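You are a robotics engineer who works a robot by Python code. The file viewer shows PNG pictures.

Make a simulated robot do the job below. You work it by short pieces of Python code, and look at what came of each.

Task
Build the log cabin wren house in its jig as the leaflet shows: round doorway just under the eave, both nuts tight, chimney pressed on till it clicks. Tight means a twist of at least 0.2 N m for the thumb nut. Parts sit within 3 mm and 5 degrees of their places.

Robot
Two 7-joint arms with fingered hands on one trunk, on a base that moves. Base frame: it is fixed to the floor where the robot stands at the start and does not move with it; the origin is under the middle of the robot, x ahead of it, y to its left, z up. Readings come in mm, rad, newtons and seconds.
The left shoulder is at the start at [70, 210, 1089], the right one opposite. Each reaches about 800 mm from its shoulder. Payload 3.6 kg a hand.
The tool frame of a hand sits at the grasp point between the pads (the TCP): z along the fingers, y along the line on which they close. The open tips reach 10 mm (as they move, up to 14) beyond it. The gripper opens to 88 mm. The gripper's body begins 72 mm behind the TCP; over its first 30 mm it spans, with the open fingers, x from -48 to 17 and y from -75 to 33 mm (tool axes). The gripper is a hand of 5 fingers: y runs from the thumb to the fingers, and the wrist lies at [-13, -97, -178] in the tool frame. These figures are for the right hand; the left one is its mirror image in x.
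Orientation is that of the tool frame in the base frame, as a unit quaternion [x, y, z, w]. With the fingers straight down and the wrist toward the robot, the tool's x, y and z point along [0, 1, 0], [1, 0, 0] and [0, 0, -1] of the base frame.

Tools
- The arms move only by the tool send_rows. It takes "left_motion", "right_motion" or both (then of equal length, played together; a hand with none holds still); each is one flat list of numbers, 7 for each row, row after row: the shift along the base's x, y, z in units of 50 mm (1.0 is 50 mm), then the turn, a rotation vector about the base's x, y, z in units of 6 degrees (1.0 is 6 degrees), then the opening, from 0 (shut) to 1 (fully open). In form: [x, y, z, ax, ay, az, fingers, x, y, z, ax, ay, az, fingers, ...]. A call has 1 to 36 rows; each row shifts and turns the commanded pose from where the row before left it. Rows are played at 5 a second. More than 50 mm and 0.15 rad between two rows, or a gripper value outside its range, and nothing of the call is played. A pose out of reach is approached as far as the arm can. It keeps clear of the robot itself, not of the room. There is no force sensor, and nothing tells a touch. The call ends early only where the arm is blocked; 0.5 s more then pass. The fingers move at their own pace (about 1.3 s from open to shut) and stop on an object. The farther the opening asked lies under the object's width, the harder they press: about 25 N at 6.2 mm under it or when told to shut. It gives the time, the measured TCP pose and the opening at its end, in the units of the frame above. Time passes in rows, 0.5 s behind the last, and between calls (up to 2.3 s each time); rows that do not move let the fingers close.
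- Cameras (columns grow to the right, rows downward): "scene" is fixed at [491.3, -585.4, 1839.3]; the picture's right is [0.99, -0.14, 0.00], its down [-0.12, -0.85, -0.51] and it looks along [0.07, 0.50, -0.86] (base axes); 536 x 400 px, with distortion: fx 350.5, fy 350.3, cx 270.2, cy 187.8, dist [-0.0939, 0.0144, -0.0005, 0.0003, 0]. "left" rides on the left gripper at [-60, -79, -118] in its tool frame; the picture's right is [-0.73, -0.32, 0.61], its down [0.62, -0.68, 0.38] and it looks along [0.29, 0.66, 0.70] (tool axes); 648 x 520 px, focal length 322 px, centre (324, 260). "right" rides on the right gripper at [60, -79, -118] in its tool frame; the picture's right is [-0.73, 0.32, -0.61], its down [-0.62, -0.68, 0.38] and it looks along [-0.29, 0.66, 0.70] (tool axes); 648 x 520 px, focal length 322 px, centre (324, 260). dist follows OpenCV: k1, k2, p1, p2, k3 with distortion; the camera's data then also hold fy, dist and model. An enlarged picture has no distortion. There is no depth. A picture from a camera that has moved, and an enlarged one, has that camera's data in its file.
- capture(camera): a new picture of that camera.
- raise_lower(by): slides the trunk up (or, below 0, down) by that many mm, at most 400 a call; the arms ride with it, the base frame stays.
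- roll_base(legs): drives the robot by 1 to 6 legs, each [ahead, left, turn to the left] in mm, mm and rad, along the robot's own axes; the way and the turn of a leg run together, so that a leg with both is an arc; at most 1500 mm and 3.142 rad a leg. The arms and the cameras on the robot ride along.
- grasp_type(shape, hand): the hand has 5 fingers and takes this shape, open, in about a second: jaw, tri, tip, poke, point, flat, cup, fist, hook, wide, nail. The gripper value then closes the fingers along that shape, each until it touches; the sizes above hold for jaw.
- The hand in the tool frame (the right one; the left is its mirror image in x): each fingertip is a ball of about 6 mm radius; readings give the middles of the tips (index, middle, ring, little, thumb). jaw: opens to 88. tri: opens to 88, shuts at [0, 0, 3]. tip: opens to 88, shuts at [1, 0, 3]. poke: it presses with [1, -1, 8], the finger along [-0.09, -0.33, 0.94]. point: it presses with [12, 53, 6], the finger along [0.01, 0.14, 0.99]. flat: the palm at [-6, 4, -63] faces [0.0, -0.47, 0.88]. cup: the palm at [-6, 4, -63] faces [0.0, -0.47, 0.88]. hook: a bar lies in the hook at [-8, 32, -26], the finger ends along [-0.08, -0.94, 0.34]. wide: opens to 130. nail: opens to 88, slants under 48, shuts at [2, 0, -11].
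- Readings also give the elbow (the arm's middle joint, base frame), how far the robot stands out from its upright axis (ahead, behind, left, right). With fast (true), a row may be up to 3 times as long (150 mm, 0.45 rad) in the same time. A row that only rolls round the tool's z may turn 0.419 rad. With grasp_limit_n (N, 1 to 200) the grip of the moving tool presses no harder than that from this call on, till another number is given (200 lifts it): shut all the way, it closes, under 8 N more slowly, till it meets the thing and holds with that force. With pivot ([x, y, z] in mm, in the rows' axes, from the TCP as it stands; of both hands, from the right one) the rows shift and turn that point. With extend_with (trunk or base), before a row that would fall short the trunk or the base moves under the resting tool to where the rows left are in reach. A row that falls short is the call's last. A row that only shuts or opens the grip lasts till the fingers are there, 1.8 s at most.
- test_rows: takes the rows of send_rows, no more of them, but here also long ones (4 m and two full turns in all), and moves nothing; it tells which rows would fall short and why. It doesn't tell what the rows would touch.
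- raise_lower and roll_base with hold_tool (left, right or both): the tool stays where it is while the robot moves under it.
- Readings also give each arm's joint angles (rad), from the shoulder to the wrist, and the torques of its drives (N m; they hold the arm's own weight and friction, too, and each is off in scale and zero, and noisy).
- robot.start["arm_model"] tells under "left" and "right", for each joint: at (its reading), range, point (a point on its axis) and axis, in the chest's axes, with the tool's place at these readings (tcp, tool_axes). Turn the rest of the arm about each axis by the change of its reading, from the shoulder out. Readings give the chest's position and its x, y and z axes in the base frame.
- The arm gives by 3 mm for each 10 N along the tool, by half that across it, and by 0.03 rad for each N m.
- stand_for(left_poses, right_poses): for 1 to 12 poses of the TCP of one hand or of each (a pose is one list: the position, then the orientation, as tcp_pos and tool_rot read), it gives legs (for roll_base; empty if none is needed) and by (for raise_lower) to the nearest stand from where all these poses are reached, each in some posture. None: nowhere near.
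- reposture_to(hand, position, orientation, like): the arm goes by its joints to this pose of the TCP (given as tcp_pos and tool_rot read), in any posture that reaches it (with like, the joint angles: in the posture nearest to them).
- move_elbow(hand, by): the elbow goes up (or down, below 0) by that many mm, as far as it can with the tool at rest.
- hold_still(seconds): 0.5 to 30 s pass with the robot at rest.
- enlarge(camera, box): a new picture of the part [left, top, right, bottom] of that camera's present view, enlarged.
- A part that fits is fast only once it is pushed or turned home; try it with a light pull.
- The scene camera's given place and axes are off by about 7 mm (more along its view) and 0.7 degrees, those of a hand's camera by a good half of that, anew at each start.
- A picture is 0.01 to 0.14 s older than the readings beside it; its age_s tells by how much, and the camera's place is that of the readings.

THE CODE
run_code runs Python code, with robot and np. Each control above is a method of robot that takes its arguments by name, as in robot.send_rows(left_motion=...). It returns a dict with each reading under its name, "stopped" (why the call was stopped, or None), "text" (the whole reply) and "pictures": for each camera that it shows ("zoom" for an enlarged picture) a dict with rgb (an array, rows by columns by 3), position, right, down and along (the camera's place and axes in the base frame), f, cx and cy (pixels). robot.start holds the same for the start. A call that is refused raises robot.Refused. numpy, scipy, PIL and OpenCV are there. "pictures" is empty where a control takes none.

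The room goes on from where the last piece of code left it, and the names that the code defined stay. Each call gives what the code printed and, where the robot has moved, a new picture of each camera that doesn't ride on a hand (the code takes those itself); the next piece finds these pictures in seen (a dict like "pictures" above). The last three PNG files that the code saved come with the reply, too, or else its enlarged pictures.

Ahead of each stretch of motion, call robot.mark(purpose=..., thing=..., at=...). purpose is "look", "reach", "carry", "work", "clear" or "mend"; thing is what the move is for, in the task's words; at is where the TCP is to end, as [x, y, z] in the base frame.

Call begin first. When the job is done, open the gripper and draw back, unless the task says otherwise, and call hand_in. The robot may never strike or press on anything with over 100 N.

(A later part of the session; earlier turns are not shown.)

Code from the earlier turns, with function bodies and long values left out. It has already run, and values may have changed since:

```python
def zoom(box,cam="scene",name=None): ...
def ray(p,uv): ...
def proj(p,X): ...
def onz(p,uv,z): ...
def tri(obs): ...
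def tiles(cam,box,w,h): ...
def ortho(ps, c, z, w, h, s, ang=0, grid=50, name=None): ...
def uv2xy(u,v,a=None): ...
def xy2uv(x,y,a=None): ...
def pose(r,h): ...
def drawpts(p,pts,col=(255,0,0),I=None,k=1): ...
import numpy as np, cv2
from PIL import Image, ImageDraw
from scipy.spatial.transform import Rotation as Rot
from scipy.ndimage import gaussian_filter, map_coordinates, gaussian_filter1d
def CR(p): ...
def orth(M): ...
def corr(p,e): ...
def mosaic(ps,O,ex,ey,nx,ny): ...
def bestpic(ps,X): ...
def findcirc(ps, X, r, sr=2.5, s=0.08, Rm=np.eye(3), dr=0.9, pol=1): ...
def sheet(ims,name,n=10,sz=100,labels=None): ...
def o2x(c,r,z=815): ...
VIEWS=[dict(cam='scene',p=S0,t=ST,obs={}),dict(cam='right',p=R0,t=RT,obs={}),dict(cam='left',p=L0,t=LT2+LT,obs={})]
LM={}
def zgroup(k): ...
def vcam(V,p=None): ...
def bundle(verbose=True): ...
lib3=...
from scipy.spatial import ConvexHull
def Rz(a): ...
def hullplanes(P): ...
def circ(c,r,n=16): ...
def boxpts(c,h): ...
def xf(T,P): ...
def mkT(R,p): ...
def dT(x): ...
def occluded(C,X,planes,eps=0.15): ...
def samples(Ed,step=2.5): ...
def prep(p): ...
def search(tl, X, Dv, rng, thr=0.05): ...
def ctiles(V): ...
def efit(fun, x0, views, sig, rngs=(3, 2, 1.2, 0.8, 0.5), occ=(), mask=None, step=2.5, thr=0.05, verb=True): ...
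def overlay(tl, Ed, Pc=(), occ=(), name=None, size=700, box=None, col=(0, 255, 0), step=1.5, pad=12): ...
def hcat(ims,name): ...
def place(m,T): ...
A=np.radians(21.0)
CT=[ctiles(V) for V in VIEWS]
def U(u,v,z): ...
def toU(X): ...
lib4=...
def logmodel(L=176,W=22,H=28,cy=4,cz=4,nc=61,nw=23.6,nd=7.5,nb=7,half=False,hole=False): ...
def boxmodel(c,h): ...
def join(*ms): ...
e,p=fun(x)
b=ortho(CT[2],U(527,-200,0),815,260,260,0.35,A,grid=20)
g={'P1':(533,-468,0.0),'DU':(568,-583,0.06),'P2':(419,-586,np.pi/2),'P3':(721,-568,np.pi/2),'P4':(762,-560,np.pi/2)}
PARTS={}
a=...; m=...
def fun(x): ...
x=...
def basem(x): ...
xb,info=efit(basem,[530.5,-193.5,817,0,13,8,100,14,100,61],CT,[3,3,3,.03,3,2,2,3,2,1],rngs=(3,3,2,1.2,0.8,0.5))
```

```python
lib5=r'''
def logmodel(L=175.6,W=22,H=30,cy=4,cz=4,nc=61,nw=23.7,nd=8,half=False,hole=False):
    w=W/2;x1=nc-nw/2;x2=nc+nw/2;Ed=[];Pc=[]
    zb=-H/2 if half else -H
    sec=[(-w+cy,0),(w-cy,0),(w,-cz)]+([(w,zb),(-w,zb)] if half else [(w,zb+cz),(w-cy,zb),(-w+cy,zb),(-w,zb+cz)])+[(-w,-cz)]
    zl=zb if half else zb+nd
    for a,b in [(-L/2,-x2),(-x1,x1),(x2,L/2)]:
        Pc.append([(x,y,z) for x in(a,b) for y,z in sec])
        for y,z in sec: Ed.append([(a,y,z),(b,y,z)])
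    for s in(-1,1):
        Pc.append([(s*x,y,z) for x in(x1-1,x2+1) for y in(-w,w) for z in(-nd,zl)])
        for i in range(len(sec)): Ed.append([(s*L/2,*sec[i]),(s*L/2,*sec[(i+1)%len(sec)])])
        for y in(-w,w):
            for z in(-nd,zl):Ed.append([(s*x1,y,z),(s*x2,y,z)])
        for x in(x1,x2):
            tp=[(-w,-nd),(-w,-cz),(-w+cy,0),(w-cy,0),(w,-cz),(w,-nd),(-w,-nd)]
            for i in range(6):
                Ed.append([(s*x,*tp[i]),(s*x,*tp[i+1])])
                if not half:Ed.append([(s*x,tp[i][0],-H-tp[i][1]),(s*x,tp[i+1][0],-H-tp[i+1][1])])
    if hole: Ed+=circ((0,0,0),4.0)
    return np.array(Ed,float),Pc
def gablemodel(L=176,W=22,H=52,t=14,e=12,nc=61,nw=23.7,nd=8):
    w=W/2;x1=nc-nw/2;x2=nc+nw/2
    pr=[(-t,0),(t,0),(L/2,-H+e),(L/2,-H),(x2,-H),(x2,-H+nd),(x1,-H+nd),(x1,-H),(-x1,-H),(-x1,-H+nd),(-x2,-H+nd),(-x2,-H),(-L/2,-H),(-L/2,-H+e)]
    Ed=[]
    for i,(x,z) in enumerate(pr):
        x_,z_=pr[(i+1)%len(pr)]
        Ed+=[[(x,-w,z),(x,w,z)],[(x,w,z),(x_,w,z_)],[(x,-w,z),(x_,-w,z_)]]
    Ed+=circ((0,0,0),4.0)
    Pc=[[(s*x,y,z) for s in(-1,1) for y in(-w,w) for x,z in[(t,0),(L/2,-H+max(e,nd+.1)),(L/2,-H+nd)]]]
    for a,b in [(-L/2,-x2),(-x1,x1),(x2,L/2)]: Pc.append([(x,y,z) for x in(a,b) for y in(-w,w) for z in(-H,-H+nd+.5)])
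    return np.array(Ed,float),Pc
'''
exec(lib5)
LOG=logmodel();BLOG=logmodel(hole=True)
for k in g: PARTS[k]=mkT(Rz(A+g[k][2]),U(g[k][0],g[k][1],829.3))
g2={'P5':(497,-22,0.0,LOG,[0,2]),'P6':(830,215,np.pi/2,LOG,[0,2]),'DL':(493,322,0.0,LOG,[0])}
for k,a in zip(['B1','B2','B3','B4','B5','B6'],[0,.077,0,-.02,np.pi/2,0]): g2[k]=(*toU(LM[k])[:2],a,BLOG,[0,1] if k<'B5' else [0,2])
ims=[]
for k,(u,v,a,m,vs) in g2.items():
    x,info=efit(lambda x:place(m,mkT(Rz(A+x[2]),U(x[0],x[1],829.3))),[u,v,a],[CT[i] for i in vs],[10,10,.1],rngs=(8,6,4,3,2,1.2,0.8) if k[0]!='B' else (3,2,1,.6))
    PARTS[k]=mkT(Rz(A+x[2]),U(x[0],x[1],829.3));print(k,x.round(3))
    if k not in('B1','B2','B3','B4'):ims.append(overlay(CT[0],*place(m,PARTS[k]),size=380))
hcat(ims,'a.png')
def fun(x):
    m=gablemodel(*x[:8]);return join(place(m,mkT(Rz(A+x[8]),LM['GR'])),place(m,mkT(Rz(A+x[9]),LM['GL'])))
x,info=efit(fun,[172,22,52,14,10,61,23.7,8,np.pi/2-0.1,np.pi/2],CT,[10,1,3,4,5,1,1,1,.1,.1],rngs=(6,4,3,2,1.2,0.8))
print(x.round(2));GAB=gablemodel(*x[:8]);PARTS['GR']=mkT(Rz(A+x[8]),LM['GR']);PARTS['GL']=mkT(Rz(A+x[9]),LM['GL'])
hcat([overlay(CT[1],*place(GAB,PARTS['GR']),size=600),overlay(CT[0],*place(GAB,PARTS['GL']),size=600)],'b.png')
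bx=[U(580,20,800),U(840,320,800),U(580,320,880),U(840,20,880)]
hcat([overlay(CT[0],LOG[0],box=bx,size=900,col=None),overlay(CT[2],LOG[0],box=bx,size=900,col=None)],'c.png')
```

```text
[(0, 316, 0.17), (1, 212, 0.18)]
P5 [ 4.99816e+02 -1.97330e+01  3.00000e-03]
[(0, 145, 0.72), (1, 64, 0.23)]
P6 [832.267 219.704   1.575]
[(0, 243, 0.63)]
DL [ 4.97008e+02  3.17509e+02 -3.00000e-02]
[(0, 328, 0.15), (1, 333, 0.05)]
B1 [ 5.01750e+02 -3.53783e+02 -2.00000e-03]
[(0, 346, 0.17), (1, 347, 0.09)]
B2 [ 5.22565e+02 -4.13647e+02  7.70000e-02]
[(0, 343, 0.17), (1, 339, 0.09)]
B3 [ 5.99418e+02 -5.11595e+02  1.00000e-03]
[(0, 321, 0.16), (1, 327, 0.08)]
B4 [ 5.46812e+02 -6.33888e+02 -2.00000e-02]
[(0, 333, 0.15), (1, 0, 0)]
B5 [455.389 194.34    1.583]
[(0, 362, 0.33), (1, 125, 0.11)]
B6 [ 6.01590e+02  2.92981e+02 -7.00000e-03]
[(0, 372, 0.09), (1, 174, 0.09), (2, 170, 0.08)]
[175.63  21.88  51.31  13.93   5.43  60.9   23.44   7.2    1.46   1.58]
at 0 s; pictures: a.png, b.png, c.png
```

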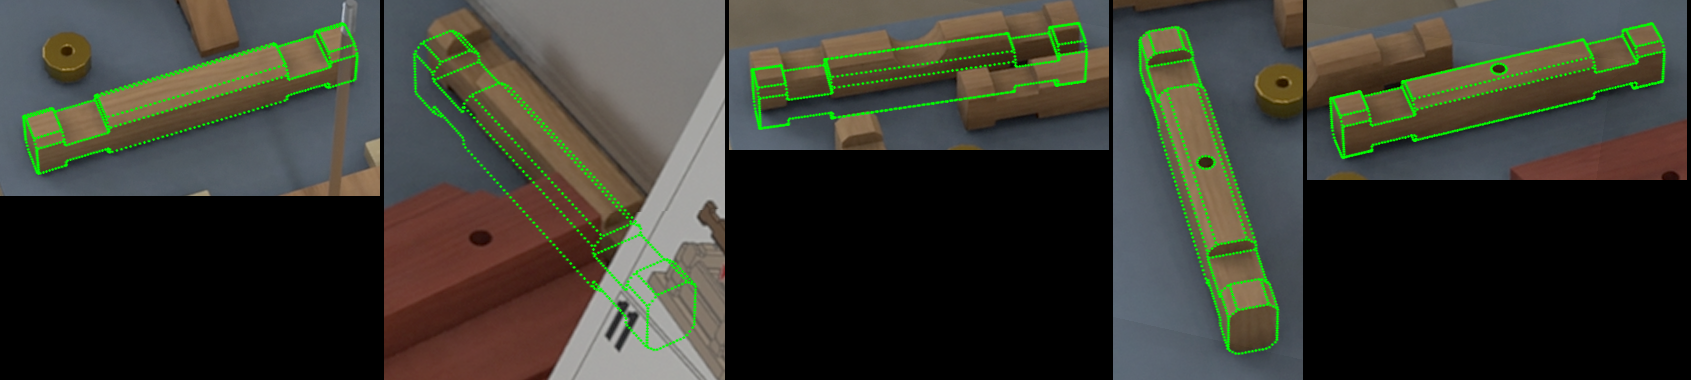

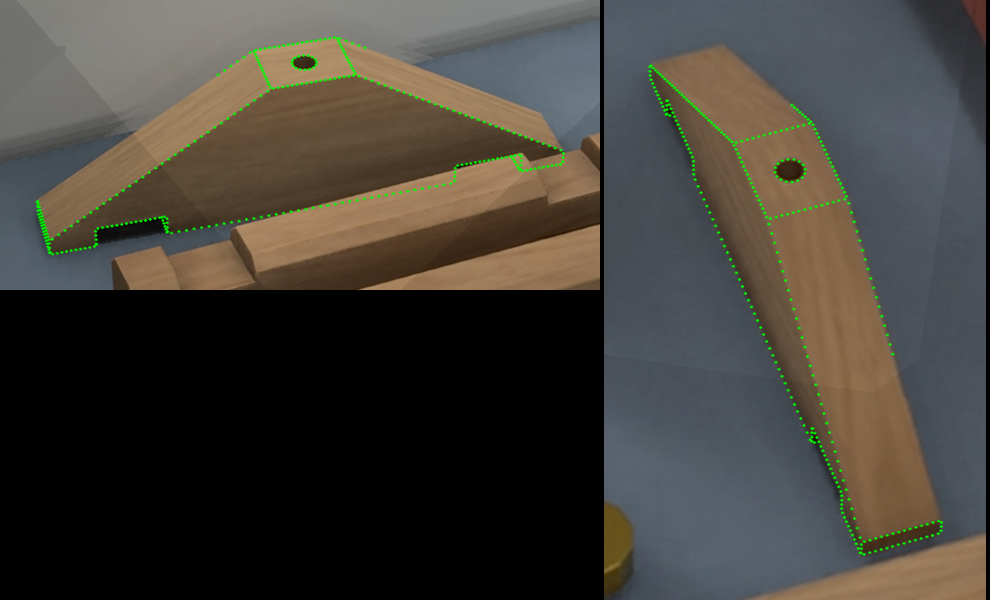

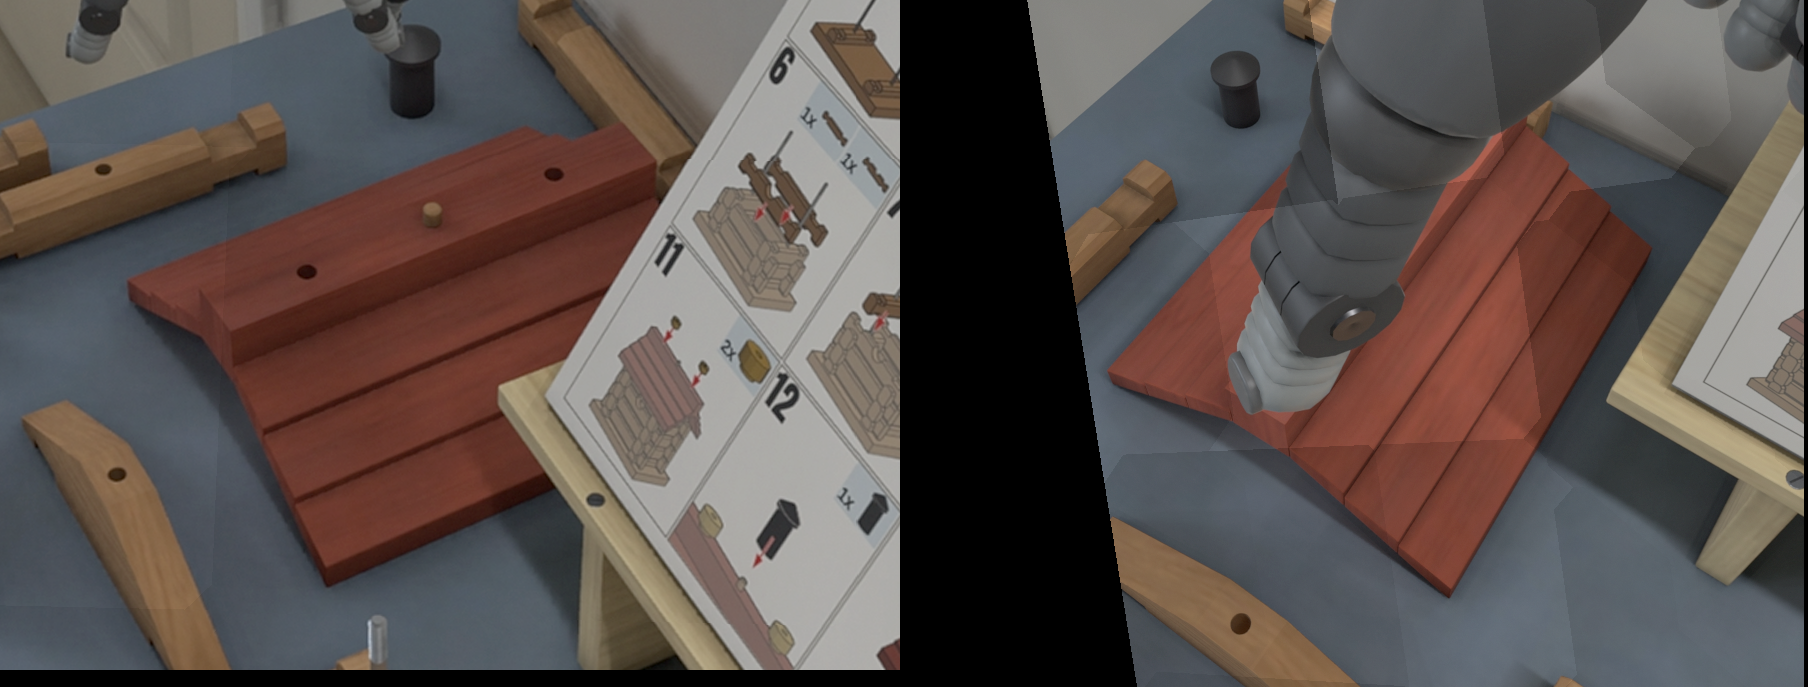

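```python
ims=[]
for k,(u,v,a,m,vs) in {'P6':(846,222,np.pi/2,LOG,[0,2]),'DL':(499,332,0.0,LOG,[0])}.items():
    x,info=efit(lambda x:place(m,mkT(Rz(A+x[2]),U(x[0],x[1],829.3))),[u,v,a],[CT[i] for i in vs],[10,10,.1],rngs=(5,4,3,2,1.2,0.8),mask=(lambda vi,X:(X@U(0,1,0)>(200 if vi==0 else 270))))
    PARTS[k]=mkT(Rz(A+x[2]),U(x[0],x[1],829.3));print(k,x.round(3));ims.append(overlay(CT[0],*place(m,PARTS[k]),size=500))
hcat(ims,'a.png')
from scipy.optimize import brentq
def onzd(V,k,z):
    q=vcam(V);d=CR(q)@V['obs'][k];return q['position']+d*(z-q['position'][2])/d[2]
zr=brentq(lambda z:np.linalg.norm(onzd(VIEWS[0],'roofA',z)-onzd(VIEWS[0],'roofB',z))-122,820,950)
print(zr,toU(onzd(VIEWS[0],'roofA',zr)),toU(onzd(VIEWS[0],'roofB',zr)))
for k in('roofA','roofB'):LM[k]=onzd(VIEWS[0],k,zr)
JC=U(531.4,-193.5,816.8)
ims=[]
for vi,s in[(0,1),(2,1),(0,-1),(1,-1)]:
    c=U(531.4,-193.5+61*s,1010);ims.append(overlay(CT[vi],np.array(circ(c,3)+circ(c-[0,0,25],3)),size=400,pad=6))
hcat(ims,'b.png')
a=zoom([255,40,345,107]);b=zoom([380,150,536,266]);c=zoom([200,340,340,452],'left');hcat([a['rgb'],b['rgb'],c['rgb']],'c.png')
```

```text
[(0, 156, 0.48), (1, 52, 0.12)]
P6 [843.786 225.213   1.577]
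[(0, 307, 0.13)]
DL [4.98406e+02 3.33714e+02 1.00000e-03]
881.3165789485797 [757.16180639 147.57405695 881.31657895] [635.23566609 143.32949439 881.31657895]
at 0 s; pictures: a.png, b.png, c.png
```

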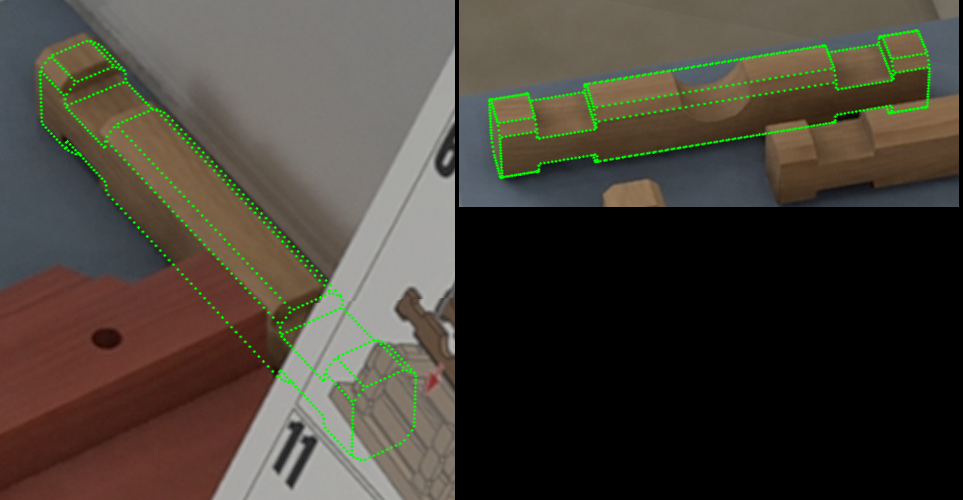

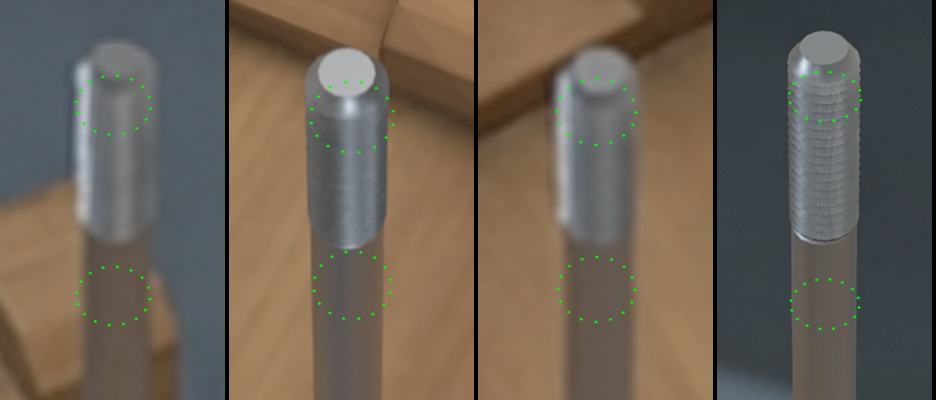

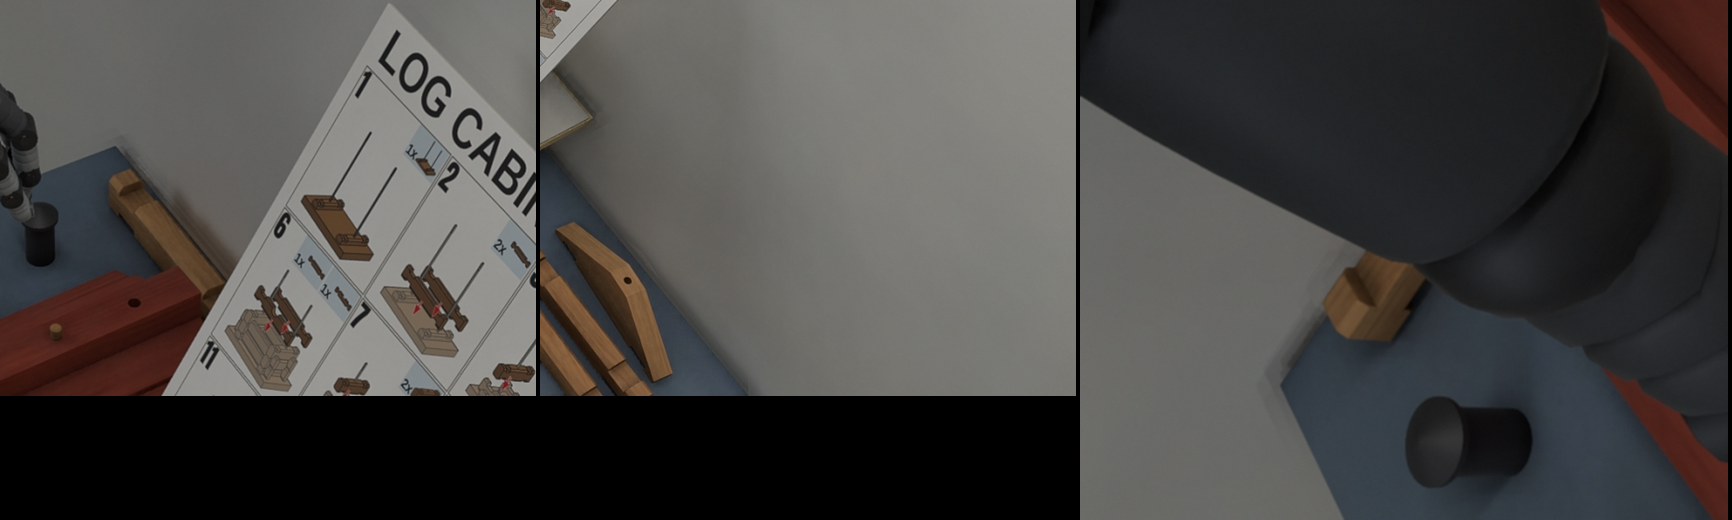

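```python
lib6=r'''
AM=robot.start['arm_model']
def rod(a,t):
    K=np.array([[0,-a[2],a[1]],[a[2],0,-a[0]],[-a[1],a[0],0]]);return np.eye(3)+np.sin(t)*K+(1-np.cos(t))*K@K
for h in AM:
    m=AM[h];m['P']=np.array(m['point']);m['Ax']=np.array(m['axis']);m['Ax']/=np.linalg.norm(m['Ax'],axis=1,keepdims=True);m['Rg']=np.array(m['range']);m['R0']=orth(np.array(m['tool_axes']).T)
def fk(h,q):
    m=AM[h];R=np.eye(3);t=np.zeros(3);P=[];Ax=[]
    for i in range(7):
        p=R@m['P'][i]+t;a=R@m['Ax'][i];P.append(p);Ax.append(a)
        Q=rod(a,q[i]-m['at'][i]);R=Q@R;t=Q@(t-p)+p
    return R@m['tcp']+t,R@m['R0'],np.array(P),np.array(Ax)
def ik(h,p,R,q0,it=60,ns=0.3):
    m=AM[h];q=np.array(q0,float);lo,hi=m['Rg'].T;mid=(lo+hi)/2;hw=(hi-lo)/2
    for k in range(it):
        p_,R_,P,Ax=fk(h,q);e=np.r_[(p-p_)/300,Rot.from_matrix(R@R_.T).as_rotvec()]
        J=np.r_[np.cross(Ax,p_-P).T/300,Ax.T];Ji=J.T@np.linalg.inv(J@J.T+2e-3*np.eye(6))
        gz=-((q-mid)/hw)**5/hw
        dq=Ji@e+(np.eye(7)-np.linalg.pinv(J)@J)@gz*(ns if k<it-8 else 0);n=np.abs(dq).max()
        q=np.clip(q+dq*min(1,0.3/(n+1e-9)),lo,hi)
    p_,R_,P,Ax=fk(h,q);err=np.linalg.norm(p-p_)+300*np.linalg.norm(Rot.from_matrix(R@R_.T).as_rotvec())
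    return q,err,np.minimum(q-lo,hi-q).min(),P
def TR(yaw=0,pitch=0,lean=0):
    # yaw: of tool y from table u (deg); pitch>0: wrist leans toward the thumb side; lean: about tool y
    R0=np.array([[0,1,0],[1,0,0],[0,0,-1.]])
    return Rz(A+np.radians(yaw))@R0@Rot.from_euler('yx',[0,-pitch],degrees=True).as_matrix()@Rot.from_rotvec([0,np.radians(lean),0]).as_matrix()
'''
exec(lib6)
print(TR(0,10)@[0,0,-1]@U(1,0,0))
KP={'right':{'P2':(420,-586,818,0),'P3':(727,-571,818,0),'GR':(817,-555,830,0),'P1':(536,-467,818,90),'B1':(535,-354,818,90),'B3':(633,-511,818,90),'B4':(580,-634,818,90),'front':(470,-185,836,0),'back':(592,-185,836,0),'rodR':(565,-254,850,90),'rodRhi':(565,-254,1045,90),'rodL':(565,-132,910,90),'nutR-':(531,-254,1010,-20),'nutR+':(531,-254,1010,130)},
'left':{'P5':(500,-20,818,-90),'P6':(846,220,818,0),'B5':(455,160,818,0),'GL':(527,70,830,0),'B6':(635,293,818,-90),'DL':(520,334,818,-90),'roof':(696,145,872,-90),'chim':(760,280,830,-20),'front':(470,-200,836,0),'back':(592,-200,836,0),'rodL':(565,-132,850,-90),'rodLhi':(565,-132,1045,-90),'roofhi':(531,-193,1060,0),'nutL-':(531,-132,1010,20),'nutL+':(531,-132,1010,-130)}}
def evalstand(ub,vb,dz,hd=0,verb=False):
    Rb=Rz(A+np.radians(hd));c=U(ub,vb,1089+dz);out=[]
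    for h in KP:
        for k,(u,v,z,yaw) in KP[h].items():
            q,err,mg,P=ik(h,Rb.T@(U(u,v,z)-c),Rb.T@TR(yaw),AM[h]['at'])
            out.append((mg if err<2 else -err/100,h[0]+k))
            if verb:print(h,k,q.round(2),round(err,1),round(mg,2),toU(Rb@P[3]+c).round())
    return sorted(out)[:5]
for ub in(0,60):
  for dz in(0,100,200):
    print(ub,dz,[(round(a,2),b) for a,b in evalstand(ub,-170,dz)])
```

```text
-0.17364817766693033
0 0 [(np.float64(-6.13), 'lP6'), (np.float64(-5.66), 'lB6'), (np.float64(-5.6), 'lroof'), (np.float64(-4.77), 'rGR'), (np.float64(-4.67), 'lchim')]
0 100 [(np.float64(-6.83), 'lP6'), (np.float64(-5.85), 'lB6'), (np.float64(-5.47), 'lchim'), (np.float64(-5.15), 'rGR'), (np.float64(-5.01), 'lroof')]
0 200 [(np.float64(-7.5), 'lP6'), (np.float64(-6.82), 'rGR'), (np.float64(-6.68), 'lchim'), (np.float64(-6.55), 'lB6'), (np.float64(-5.87), 'lroof')]
60 0 [(np.float64(-4.6), 'lP6'), (np.float64(-3.88), 'lB6'), (np.float64(-3.64), 'rGR'), (np.float64(-3.04), 'lchim'), (np.float64(-3.02), 'lback')]
60 100 [(np.float64(-5.24), 'lP6'), (np.float64(-4.43), 'rGR'), (np.float64(-4.34), 'lB6'), (np.float64(-4.29), 'lchim'), (np.float64(-4.14), 'lback')]
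60 200 [(np.float64(-6.46), 'lP6'), (np.float64(-5.87), 'lchim'), (np.float64(-5.8), 'rGR'), (np.float64(-5.64), 'lB6'), (np.float64(-5.62), 'lfront')]
at 0 s; pictures: none, as the robot has not moved
```

```python
def ik(h,p,R,q0,it=80,ns=0.3):
    m=AM[h];q=np.array(q0,float);lo,hi=m['Rg'].T;mid=(lo+hi)/2;hw=(hi-lo)/2
    for k in range(it):
        p_,R_,P,Ax=fk(h,q);e=np.r_[(p-p_)/300,Rot.from_matrix(R@R_.T).as_rotvec()]
        J=np.r_[np.cross(Ax,p_-P).T/300,Ax.T];Ji=J.T@np.linalg.inv(J@J.T+(1e-3+0.5*e@e)*np.eye(6))
        gz=-((q-mid)/hw)**5/hw
        dq=Ji@e+(np.eye(7)-np.linalg.pinv(J)@J)@gz*(ns if k<it-8 else 0);n=np.abs(dq).max()
        q=np.clip(q+dq*min(1,0.2/(n+1e-9)),lo,hi)
    p_,R_,P,Ax=fk(h,q);err=np.linalg.norm(p-p_)+300*np.linalg.norm(Rot.from_matrix(R@R_.T).as_rotvec())
    return q,err,np.minimum(q-lo,hi-q).min(),P
print(evalstand(120,-170,50,verb=True))
a=zoom([70,170,330,364]);b=zoom([230,270,400,397]);hcat([a['rgb'],b['rgb']],'a.png')
ortho([vcam(VIEWS[0])],U(150,-200,0),0,1400,1000,1.6,A,grid=100,name='b.png');
```

```text
right P2 [ 0.56  1.95 -1.43  2.31  0.15 -0.37  1.49] 0.0 0.2 [ 145. -676. 1215.]
right P3 [-1.15  2.39  0.34  1.34  1.75 -0.14  0.59] 58.0 0.0 [ 409. -584. 1208.]
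right GR [-1.15  2.53  0.47  1.03  2.23 -0.27  0.17] 196.6 0.0 [ 435. -544. 1222.]
right P1 [-1.13  2.05  0.48  1.74  2.59 -0.74 -1.72] 0.0 0.02 [ 338. -646. 1182.]
right B1 [-1.15  2.29  0.56  1.91  2.56 -0.46 -1.46] 31.4 0.0 [ 392. -602. 1204.]
right B3 [-1.15  2.29  0.53  1.23  2.86 -0.99 -1.97] 126.1 0.0 [ 393. -601. 1204.]
right B4 [-1.15  2.12  0.43  1.05  2.86 -1.21 -2.19] 108.3 0.0 [ 354. -636. 1185.]
right front [-1.15  2.57  0.9   2.47  0.68 -1.39  2.38] 233.9 0.0 [ 441. -528. 1233.]
right back [-1.15  2.57  0.9   2.1   0.77 -1.11  2.09] 226.1 0.0 [ 441. -528. 1233.]
right rodR [-1.15  2.54  0.72  1.86  2.49 -0.42 -1.14] 55.0 0.0 [ 437. -539. 1227.]
right rodRhi [-0.95  2.39  1.04  1.88  2.44 -0.88 -0.81] 0.0 0.18 [ 392. -572. 1268.]
right rodL [-1.15  2.57  1.01  1.83  2.15 -0.48 -0.56] 146.0 0.0 [ 441. -527. 1236.]
right nutR- [-0.91  2.57  1.12  2.32  1.36 -1.41  2.14] 43.6 0.0 [ 409. -525. 1297.]
right nutR+ [-1.05  2.51  1.03  1.78  2.62 -1.18 -1.51] 0.0 0.05 [ 423. -541. 1257.]
left P5 [-1.15  2.32  0.55  2.07  2.35 -0.32 -1.21] 25.9 0.0 [ 398.  256. 1206.]
left P6 [-1.15  2.57  0.47  0.97  2.21 -0.26  0.21] 248.8 0.0 [ 440.  196. 1224.]
left B5 [-0.02  1.77 -0.76  2.45  0.21 -0.73  1.56] 0.0 0.07 [ 210.  345. 1180.]
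left GL [-1.03  2.22  0.34  2.37  0.34 -0.89  1.99] 0.0 0.12 [ 368.  278. 1216.]
left B6 [-1.15  2.21  0.52  0.91  2.86 -1.25 -2.16] 186.8 0.0 [ 376.  278. 1196.]
left DL [-1.15  1.99  0.31  1.1   2.86 -1.25 -2.28] 27.0 0.0 [ 320.  317. 1168.]
left roof [-1.15  2.44  0.64  1.01  2.86 -1.15 -1.85] 146.5 0.0 [ 421.  226. 1218.]
left chim [-1.15  2.3   0.53  1.    2.86 -0.47 -0.97] 183.0 0.0 [ 395.  259. 1205.]
left front [-1.15  2.57  0.97  2.44  0.74 -1.38  2.39] 283.3 0.0 [ 441.  187. 1235.]
left back [-1.15  2.57  0.95  2.09  0.8  -1.14  2.11] 281.0 0.0 [ 441.  188. 1234.]
left rodL [-1.15  2.57  0.79  1.85  2.37 -0.37 -0.94] 102.1 0.0 [ 441.  190. 1230.]
left rodLhi [-1.01  2.5   1.12  1.85  2.38 -0.83 -0.69] 0.0 0.07 [ 415.  204. 1268.]
left roofhi [-0.93  2.57  1.33  2.17  1.43 -1.36  1.85] 152.5 0.0 [ 410.  184. 1297.]
left nutL- [-0.97  2.57  1.2   2.25  1.38 -1.41  2.19] 115.3 0.0 [ 418.  185. 1284.]
left nutL+ [-1.15  2.57  1.16  1.74  2.56 -1.16 -1.4 ] 24.0 0.0 [ 440.  185. 1241.]
[(np.float64(-2.8329754125470874), 'lfront'), (np.float64(-2.8097538217663907), 'lback'), (np.float64(-2.488477944601583), 'lP6'), (np.float64(-2.3390007336803564), 'rfront'), (np.float64(-2.2611919384530705), 'rback')]
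at 0 s; pictures: a.png, b.png
```

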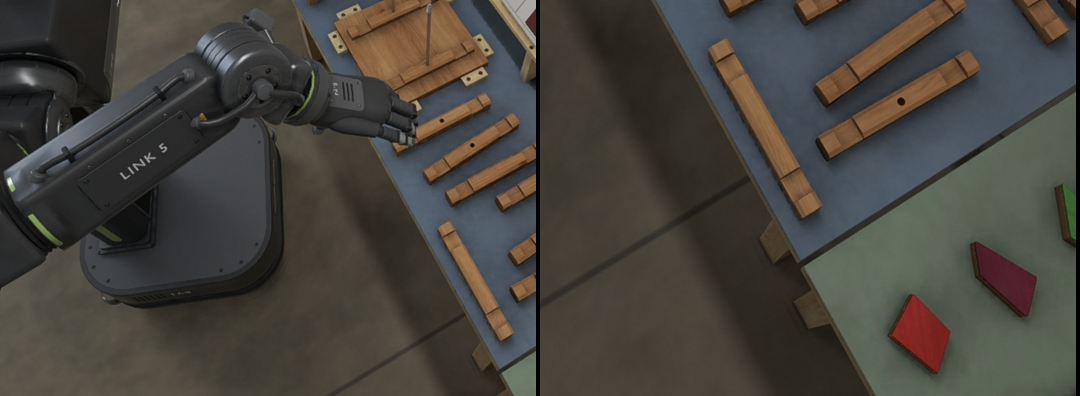

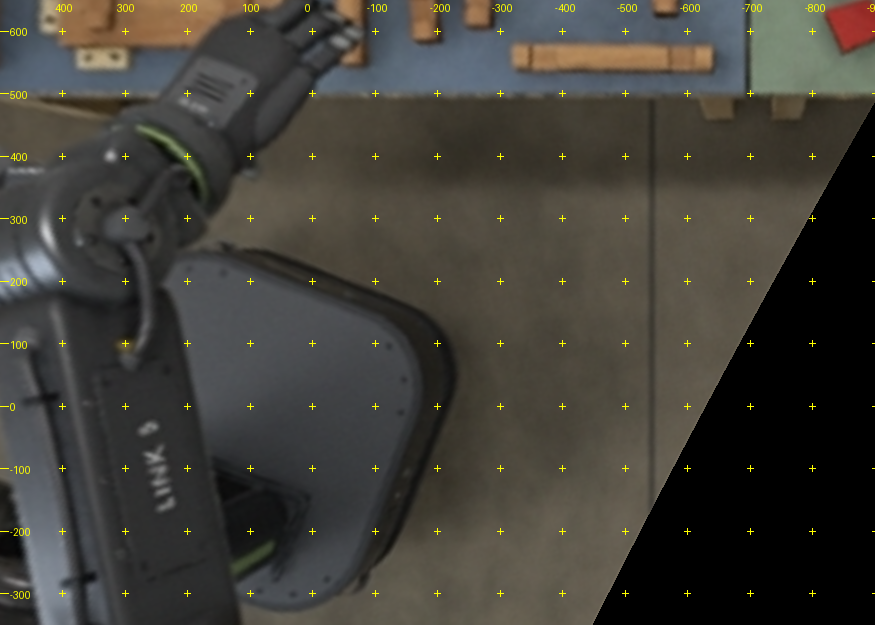

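```python
lib7=r'''
def ikall(h,p,R,n=36):
    # all postures by elbow swivel; returns list of (margin,q,elbow)
    m=AM[h];lo,hi=m['Rg'].T;S=m['P'][1];W0=m['P'][5];at=np.array(m['at']);Ax=m['Ax']
    W=p+R@m['R0'].T@(W0-m['tcp']);d=np.linalg.norm(W-S)
    q4s=np.linspace(lo[3],hi[3],200);Ws=Rot.from_rotvec((q4s-at[3])[:,None]*Ax[3]).apply(W0-m['P'][3])+m['P'][3];ds=np.linalg.norm(Ws-S,axis=1)
    i0=ds.argmax()
    if d>ds.max() or d<ds[-1]: return []
    q4=np.interp(d,ds[i0:][::-1],q4s[i0:][::-1]);R4=rod(Ax[3],q4-at[3]);W1=R4@(W0-m['P'][3])+m['P'][3]
    a=(W1-S)/np.linalg.norm(W1-S);b=(W-S)/d;c=np.cross(a,b);Ra=rod(c/np.linalg.norm(c),np.arctan2(np.linalg.norm(c),a@b));out=[]
    def dec(Rm,a1,a2,a3,at3):
        z=Rm@a3;A_=a1@a3-(a1@a2)*(a2@a3);B_=a1@np.cross(a2,a3);C_=a1@z-(a1@a2)*(a2@a3);r=np.hypot(A_,B_);res=[]
        if abs(C_)>r:return res
        for s in(1,-1):
            t2=np.arctan2(B_,A_)+s*np.arccos(C_/r);y=rod(a2,t2)@a3
            t1=np.arctan2(a1@np.cross(y,z),y@z-(a1@y)*(a1@z));M=(rod(a1,t1)@rod(a2,t2)).T@Rm
            t3=Rot.from_matrix(M).as_rotvec()@a3;res.append((np.array([t1,t2,t3])+at3+np.pi)%(2*np.pi)-np.pi)
        return res
    for ps in np.linspace(0,2*np.pi,n,endpoint=False):
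        Rs=rod(b,ps)@Ra
        for q1 in dec(Rs,*Ax[:3],at[:3]):
            if np.minimum(q1-lo[:3],hi[:3]-q1).min()<0:continue
            for q2 in dec((Rs@R4).T@R@m['R0'].T,*Ax[4:],at[4:]):
                q=np.r_[q1,q4,q2];mg=np.minimum(q-lo,hi-q).min()
                if mg>0:out.append((mg,q,Rs@(m['P'][3]-S)+S))
    return sorted(out,key=lambda t:-t[0])
'''
exec(lib7)
def evalstand(ub,vb,dz,hd=0,verb=False):
    Rb=Rz(A+np.radians(hd));c=U(ub,vb,1089+dz);out=[]
    for h in KP:
        for k,(u,v,z,yaw) in KP[h].items():
            s=[t for t in ikall(h,Rb.T@(U(u,v,z)-c),Rb.T@TR(yaw)) if t[2][1]*(1 if h=='left' else -1)>180]
            out.append((round(float(s[0][0]),2) if s else -1,h[0]+k))
            if verb and s:print(h,k,s[0][1].round(2),round(s[0][0],2),s[0][2].round(),len(s))
    return sorted(out)[:8]
for ub in(100,160):
  for dz in(0,100,200):
    print(ub,dz,evalstand(ub,-170,dz))
evalstand(140,-170,130,verb=True)
def q_(R): return list(Rot.from_matrix(R).as_quat())
print(robot.stand_for(right_poses=[list(U(*KP['right'][k][:3]))+q_(TR(KP['right'][k][3])) for k in['P2','P3','GR','P1','B1','front','back','rodR','rodRhi']])['text'])
```

```text
100 0 [(-1, 'lB6'), (-1, 'lP6'), (0.03, 'lB5'), (0.05, 'rB4'), (0.06, 'lroof'), (0.1, 'lDL'), (0.14, 'lGL'), (0.15, 'rnutR+')]
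100 100 [(-1, 'lB6'), (-1, 'lP6'), (-1, 'lchim'), (-1, 'rGR'), (0.02, 'lfront'), (0.08, 'lroof'), (0.08, 'rB4'), (0.11, 'rfront')]
100 200 [(-1, 'lB6'), (-1, 'lDL'), (-1, 'lP6'), (-1, 'lchim'), (-1, 'lroof'), (-1, 'rB3'), (-1, 'rB4'), (-1, 'rGR')]
160 0 [(-1, 'lB5'), (-1, 'lGL'), (-1, 'lfront'), (0.02, 'rfront'), (0.04, 'lB6'), (0.06, 'rP2'), (0.12, 'rnutR-'), (0.21, 'lDL')]
160 100 [(-1, 'lfront'), (-1, 'rfront'), (0.05, 'rnutR-'), (0.1, 'lB5'), (0.11, 'lB6'), (0.13, 'lGL'), (0.16, 'lnutL-'), (0.18, 'lDL')]
160 200 [(-1, 'lB6'), (-1, 'lP6'), (0.12, 'rnutR-'), (0.14, 'lfront'), (0.19, 'lnutL-'), (0.21, 'lback'), (0.21, 'rB4'), (0.22, 'lroofhi')]
right P2 [-0.75  0.43  0.6   2.16  0.83 -0.99 -0.23] 0.35 [-100. -354. -215.] 32
right P3 [ 1.    1.01 -1.43  1.25  1.08 -0.54  0.48] 0.88 [ 228. -454.  -98.] 45
right GR [ 1.19  0.64 -1.6   0.65  1.58 -0.52  0.02] 0.62 [ 311. -371.  -98.] 44
right P1 [ 1.3   1.2  -1.97  1.66 -0.91  0.77  1.53] 0.6 [ 195. -487.  -46.] 15
right B1 [ 1.02  1.05 -1.62  1.82  1.78 -0.73 -1.09] 0.69 [ 219. -462.  -93.] 16
right B3 [ 1.41  0.91 -2.16  1.09 -0.5   0.99  1.2 ] 0.41 [ 271. -437.  -48.] 16
right B4 [ 1.41  1.02 -2.33  0.87 -0.31  1.2   0.88] 0.21 [ 241. -460.  -47.] 11
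right back [ 1.61  0.18 -2.33  1.89 -2.52  1.13 -0.95] 0.24 [ 374. -243.   -8.] 14
right rodR [ 1.31  0.78 -1.85  1.8   1.73 -0.63 -0.77] 0.71 [ 296. -406.  -69.] 18
right rodRhi [ 1.92  0.84 -1.99  2.01 -1.03  0.79  2.47] 0.51 [ 282. -421.   66.] 18
right rodL [ 1.41  0.48 -1.79  1.79  1.57 -0.69 -0.34] 0.72 [ 348. -326.  -52.] 22
right nutR- [ 2.21  0.3  -2.28  2.39 -1.98  1.27 -0.69] 0.12 [ 320. -280.  164.] 6
right nutR+ [ 1.94  0.65 -2.15  1.88 -0.66  1.01  1.62] 0.4 [ 315. -377.   80.] 11
left P5 [ 0.66  1.02 -1.23  1.97 -1.67  0.85  2.27] 0.54 [ 188.  458. -139.] 16
left B5 [-0.59  0.29  0.37  2.29  0.5  -1.13 -0.08] 0.22 [ -71.  309. -256.] 22
left GL [-0.04  1.   -0.57  2.25  0.23 -1.14  0.99] 0.26 [  85.  459. -180.] 13
left DL [ 1.33  1.22 -2.16  0.98 -0.48  1.22  0.86] 0.19 [188. 490. -45.] 10
left roof [ 1.51  0.73 -2.22  0.88 -0.39  1.12  1.26] 0.29 [311. 397. -31.] 15
left chim [ 1.12  0.82 -1.5   0.65 -1.02  0.66  2.27] 0.62 [275. 416. -98.] 54
left back [ 1.61  0.02 -2.32  1.79 -2.42  1.12 -0.93] 0.25 [375. 196.  -6.] 8
left rodL [ 1.21  0.67 -1.73  1.77  1.57 -0.69 -0.6 ] 0.72 [308. 379. -94.] 20
left rodLhi [ 1.71  0.75 -1.73  1.98  1.92 -0.87 -0.46] 0.54 [311. 397.  31.] 17
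left roofhi [ 2.31  0.12 -2.1   2.23 -1.82  1.11 -1.  ] 0.29 [304. 221. 197.] 8
left nutL- [ 2.29  0.06 -2.28  2.29 -1.84  1.14 -0.62] 0.22 [310. 208. 190.] 4
left nutL+ [ 1.92  0.52 -2.12  1.83 -0.64  0.95  1.68] 0.45 [334. 342.  82.] 13
legs: [[375.0, -75.0, 0.0]]
by: 200.0
at 0 s; pictures: scene
```

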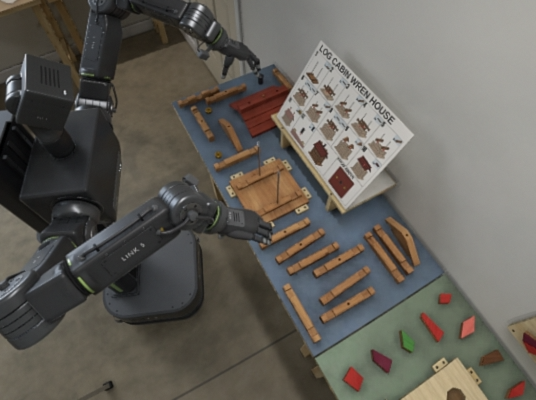

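```python
def TRh(h,yaw,pitch=0,lean=0):
    # lean>0: wrist toward the little finger side
    return TR(yaw,pitch,lean if h=='right' else -lean)
print((TRh('right',0,0,10)@[0,0,-1])@U(0,1,0))
def marg(h,st,u,v,z,yaw,pitch=0,lean=0,full=False):
    ub,vb,dz,hd=st;Rb=Rz(A+np.radians(hd));c=U(ub,vb,1089+dz)
    s=[t for t in ikall(h,Rb.T@(U(u,v,z)-c),Rb.T@TRh(h,yaw,pitch,lean),24) if t[2][1]*(1 if h=='left' else -1)>230 and t[1][5]<0.1]
    if full:return s
    return round(float(s[0][0]),2) if s else -1
import time
t0=time.time()
for st in[(130,-170,130,0),(130,-170,50,0),(100,-170,50,0),(150,-170,150,0),(150,-190,100,0)]:
    print(st)
    print(' R front',[marg('right',st,470,-200,836,0,0,l) for l in(0,10,20)],'hi',[marg('right',st,470,-170,930,0,0,l) for l in(0,10,20)],'back',[marg('right',st,592,-185,836,0,p,0) for p in(0,8)],'backhi',[marg('right',st,592,-185,1060,0,p,0) for p in(0,8)])
    print(' L front',[marg('left',st,470,-187,836,0,0,l) for l in(0,10,20)],'hi',[marg('left',st,470,-220,900,0,0,l) for l in(0,10,20)],'back',[marg('left',st,592,-200,836,0,p,0) for p in(0,8)],'backhi',[marg('left',st,592,-200,1060,0,p,0) for p in(0,8)])
    print(' R P2',[marg('right',st,420,-590,818,0,0,l) for l in(0,20)],'P1',[marg('right',st,540,-467,818,90,0,l) for l in(0,20)],'DU',[marg('right',st,545,-584,818,90,0,l) for l in(0,20)],'B3',marg('right',st,633,-511,818,90),'B4',marg('right',st,580,-634,818,90),marg('right',st,512,-634,818,-90),'GR',marg('right',st,815,-590,826,0))
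    print(' L P5',[marg('left',st,500,-20,818,-90,0,l) for l in(0,20)],'P6',[marg('left',st,846,220,818,0,p) for p in(0,10)],'DL',[marg('left',st,470,334,818,-90,0,l) for l in(0,20)],[marg('left',st,528,334,818,90,0,l) for l in(0,20)],'B5',marg('left',st,455,228,818,0),'B6',marg('left',st,635,293,818,-90),marg('left',st,567,293,818,90),'GL',marg('left',st,527,134,826,0),'roof',marg('left',st,696,145,872,-90),marg('left',st,696,145,872,90))
print(time.time()-t0)
```

```text
-0.17364817766693033
(130, -170, 130, 0)
 R front [-1, 0.07, 0.19] hi [-1, -1, 0.06] back [0.25, 0.16] backhi [0.34, 0.32]
 L front [-1, -1, 0.15] hi [-1, -1, 0.06] back [0.18, -1] backhi [0.16, 0.07]
 R P2 [0.38, 0.37] P1 [0.62, 0.32] DU [0.36, 0.02] B3 0.32 B4 0.15 0.04 GR -1
 L P5 [0.58, 0.55] P6 [-1, -1] DL [0.2, -1] [0.13, 0.19] B5 0.38 B6 -1 0.08 GL 0.36 roof 0.22 0.08
(130, -170, 50, 0)
 R front [-1, 0.06, 0.03] hi [-1, 0.02, -1] back [0.26, 0.18] backhi [0.38, 0.38]
 L front [-1, -1, 0.12] hi [-1, -1, 0.1] back [0.16, 0.04] backhi [0.37, 0.32]
 R P2 [0.19, 0.41] P1 [0.41, 0.2] DU [0.22, 0.02] B3 0.27 B4 0.1 0.26 GR 0.66
 L P5 [0.41, 0.52] P6 [-1, 0.69] DL [0.15, -1] [0.29, 0.24] B5 0.2 B6 -1 0.16 GL 0.18 roof 0.15 0.03
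(100, -170, 50, 0)
 R front [0.13, 0.14, 0.11] hi [0.04, 0.1, 0.04] back [0.28, 0.26] backhi [0.36, 0.37]
 L front [-1, 0.07, 0.19] hi [-1, 0.1, 0.18] back [0.21, 0.11] backhi [0.39, 0.35]
 R P2 [0.25, 0.46] P1 [0.37, 0.22] DU [0.26, -1] B3 0.24 B4 0.07 0.22 GR -1
 L P5 [0.53, 0.45] P6 [-1, -1] DL [0.12, -1] [0.2, 0.2] B5 0.27 B6 -1 0.09 GL 0.28 roof 0.07 0.01
(150, -170, 150, 0)
 R front [-1, 0.13, 0.24] hi [-1, -1, 0.05] back [0.23, 0.11] backhi [0.34, 0.26]
 L front [-1, 0.05, 0.23] hi [-1, -1, -1] back [0.05, -1] backhi [0.13, 0.03]
 R P2 [0.4, 0.37] P1 [0.66, 0.36] DU [0.4, 0.06] B3 0.34 B4 0.2 0.05 GR 0.41
 L P5 [0.56, 0.6] P6 [-1, 0.34] DL [0.22, 0.0] [0.15, 0.22] B5 0.4 B6 -1 0.1 GL 0.36 roof 0.24 0.1
(150, -190, 100, 0)
 R front [-1, -1, 0.07] hi [-1, -1, 0.0] back [0.13, 0.0] backhi [0.39, 0.32]
 L front [-1, -1, 0.07] hi [-1, -1, 0.0] back [0.13, 0.01] backhi [0.37, 0.28]
 R P2 [0.22, 0.43] P1 [0.53, 0.31] DU [0.34, 0.13] B3 0.39 B4 0.23 0.07 GR 0.8
 L P5 [0.45, 0.55] P6 [-1, 0.62] DL [0.13, -1] [0.13, 0.21] B5 0.32 B6 -1 0.08 GL 0.26 roof 0.2 0.09
8.249249935150146
at 0 s; pictures: none, as the robot has not moved
```

```python
lib8=r'''
def rodv(a,t):
    a=np.broadcast_to(a,t.shape+(3,));K=np.zeros(t.shape+(3,3));K[...,0,1]=-a[...,2];K[...,0,2]=a[...,1];K[...,1,2]=-a[...,0];K=K-np.swapaxes(K,-1,-2)
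    return np.eye(3)+np.sin(t)[...,None,None]*K+(1-np.cos(t))[...,None,None]*(K@K)
def decv(Rm,a1,a2,a3,at3,s):
    z=Rm@a3;A_=a1@a3-(a1@a2)*(a2@a3);B_=a1@np.cross(a2,a3);C_=z@a1-(a1@a2)*(a2@a3);r=np.hypot(A_,B_)
    t2=np.arctan2(B_,A_)+s*np.arccos(np.clip(C_/r,-1,1));R2=rodv(a2,t2);y=R2@a3
    t1=np.arctan2(np.cross(y,z)@a1,(y*z).sum(-1)-(y@a1)*(z@a1));M=np.swapaxes(rodv(a1,t1)@R2,-1,-2)@Rm
    b=np.cross(a3,a2);b/=np.linalg.norm(b);Mb=M@b;t3=np.arctan2(np.cross(b,Mb)@a3,Mb@b)
    return (np.stack([t1,t2,t3],-1)+at3+np.pi)%(2*np.pi)-np.pi
def ikv(h,p,R,n=36):
    m=AM[h];lo,hi=m['Rg'].T;S=m['P'][1];W0=m['P'][5];at=np.array(m['at']);Ax=m['Ax']
    W=p+R@(m['R0'].T@(W0-m['tcp']));d=np.linalg.norm(W-S,axis=1)
    q4s=np.linspace(lo[3],hi[3],200);Ws=Rot.from_rotvec((q4s-at[3])[:,None]*Ax[3]).apply(W0-m['P'][3])+m['P'][3];ds=np.linalg.norm(Ws-S,axis=1);i0=ds.argmax()
    ok=(d<ds.max()-8)&(d>ds[-1]);q4=np.interp(d,ds[i0:][::-1],q4s[i0:][::-1]);R4=rodv(Ax[3],q4-at[3]);W1=R4@(W0-m['P'][3])+m['P'][3]
    a=(W1-S)/np.linalg.norm(W1-S,axis=1,keepdims=True);b=(W-S)/d[:,None];c=np.cross(a,b);cn=np.linalg.norm(c,axis=1);Ra=rodv(c/cn[:,None],np.arctan2(cn,(a*b).sum(1)))
    ps=np.broadcast_to(np.linspace(0,2*np.pi,n,endpoint=False),(len(p),n));Rs=rodv(b[:,None,:],ps)@Ra[:,None]
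    def pick(qs,idx,sg): return np.where((qs[0][...,1]*sg>qs[1][...,1]*sg)[...,None],qs[0],qs[1])
    q1=pick([decv(Rs,*Ax[:3],at[:3],s) for s in(1,-1)],1,1)
    Rw=np.swapaxes(Rs@R4[:,None],-1,-2)@(R@m['R0'].T)[:,None]
    q2=pick([decv(Rw,*Ax[4:],at[4:],s) for s in(1,-1)],1,-1)
    q=np.concatenate([q1,np.broadcast_to(q4[:,None,None],q1.shape[:2]+(1,)),q2],-1);el=Rs@(m['P'][3]-S)+S
    mg=np.minimum(q-lo,hi-q).min(-1);mg=np.where(ok[:,None]&(abs(el[...,1])>235),mg,-1)
    return mg,q,el
def margv(h,STS,u,v,z,yaw,pitch=0,lean=0):
    Rb=rodv(np.array([0,0,1.]),A+np.radians(STS[:,3]));c=np.stack([STS[:,0],STS[:,1],1089+STS[:,2]],1)@Rz(A).T;Rt=np.swapaxes(Rb,1,2)
    return ikv(h,(Rt@(U(u,v,z)-c)[...,None])[...,0],Rt@TRh(h,yaw,pitch,lean))[0].max(1)
'''
exec(lib8)
STS=np.array([(a,b,c,d) for a in(40,70,100,130,160) for b in range(-290,-20,30) for c in(0,60,120,180,240) for d in(-20,-10,0,10,20)],float)
t0=time.time()
def both(h,poses,leans=(0,)):
    M=np.array([np.min([margv(h,STS,*p[:4],0,l) for p in poses],0) for l in leans]);return M.max(0)
Ls=(0,12)
TM={}
TM['P2f1']=both('right',[(420,-586,818,0),(470,-193,836,0),(470,-193,900,0)],Ls)
TM['P1f']=both('right',[(536,-467,818,90),(470,-193,866,0),(470,-193,920,0)],Ls)
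TM['P1b']=both('right',[(536,-467,818,90),(592,-185,866,0),(592,-185,1060,0)])
TM['P5f']=both('left',[(500,-20,818,-90),(470,-193,866,0),(470,-193,920,0)],Ls)
TM['P5b']=both('left',[(500,-20,818,-90),(592,-200,836,0),(592,-200,1060,0)])
TM['P3b']=both('right',[(727,-563,818,0),(592,-185,866,0),(592,-185,1060,0)])
TM['P4b']=both('right',[(768,-556,818,0),(592,-185,896,0),(592,-185,1060,0)])
TM['P6b']=both('left',[(846,220,818,0),(592,-200,926,0),(592,-200,1060,0)])
TM['DLf']=both('left',[(468,334,818,-90),(470,-223,896,0),(470,-223,950,0)],Ls)
TM['DLf2']=both('left',[(528,334,818,90),(470,-223,896,0),(470,-223,950,0)],Ls)
TM['DUf']=both('right',[(543,-586,818,90),(470,-163,926,0),(470,-163,980,0)],Ls)
rR=[(565,-254,850,90),(565,-254,1045,90)];rL=[(565,-132,850,-90),(565,-132,1045,-90)]
for k,p in dict(B1=(536,-354,818,90),B2=(556,-411,818,94),B3=(633,-511,818,90),B4=(580,-634,818,89),GR=(813,-590,826,-6)).items():TM[k]=both('right',[p]+rR)
for k,p in dict(B5=(455,228,818,0),B6=(635,293,818,-90),B62=(567,293,818,90),GL=(527,134,826,0)).items():TM[k]=both('left',[p]+rL)
TM['roof']=both('left',[(696,145,872,-88),(531,-193,1080,0),(531,-193,990,0)])
print(time.time()-t0)
for k,M in TM.items():
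    i=M.argmax();print(k,M[i].round(2),STS[i],(M>0.15).sum())
```

```text
26.630380153656006
P2f1 0.14 [130. -80. 240.  20.] 0
P1f 0.06 [  40. -140.    0.   10.] 0
P1b 0.25 [ 40. -80.   0.  20.] 19
P5f 0.06 [  40. -260.    0.  -10.] 0
P5b 0.23 [  70. -290.    0.  -20.] 4
P3b 0.23 [  70. -110.    0.   20.] 8
P4b 0.16 [ 130. -110.    0.   10.] 3
P6b 0.05 [ 160. -200.    0.  -20.] 0
DLf -0.05 [  70. -170.    0.  -20.] 0
DLf2 0.06 [  40. -290.    0.  -10.] 0
DUf 0.07 [  40. -170.    0.   20.] 0
B1 0.39 [ 100. -170.    0.   20.] 103
B2 0.4 [ 100. -170.    0.   20.] 103
B3 0.33 [ 100. -200.    0.   20.] 45
B4 0.26 [ 130. -230.    0.   20.] 24
GR 0.3 [ 130. -140.    0.   20.] 26
B5 0.36 [ 100. -290.   60.  -20.] 62
B6 0.23 [ 160. -110.    0.  -20.] 4
B62 0.37 [ 100. -200.    0.  -20.] 76
GL 0.36 [ 100. -290.   60.  -20.] 51
roof 0.06 [ 100. -200.    0.  -20.] 0
at 0 s; pictures: none, as the robot has not moved
```

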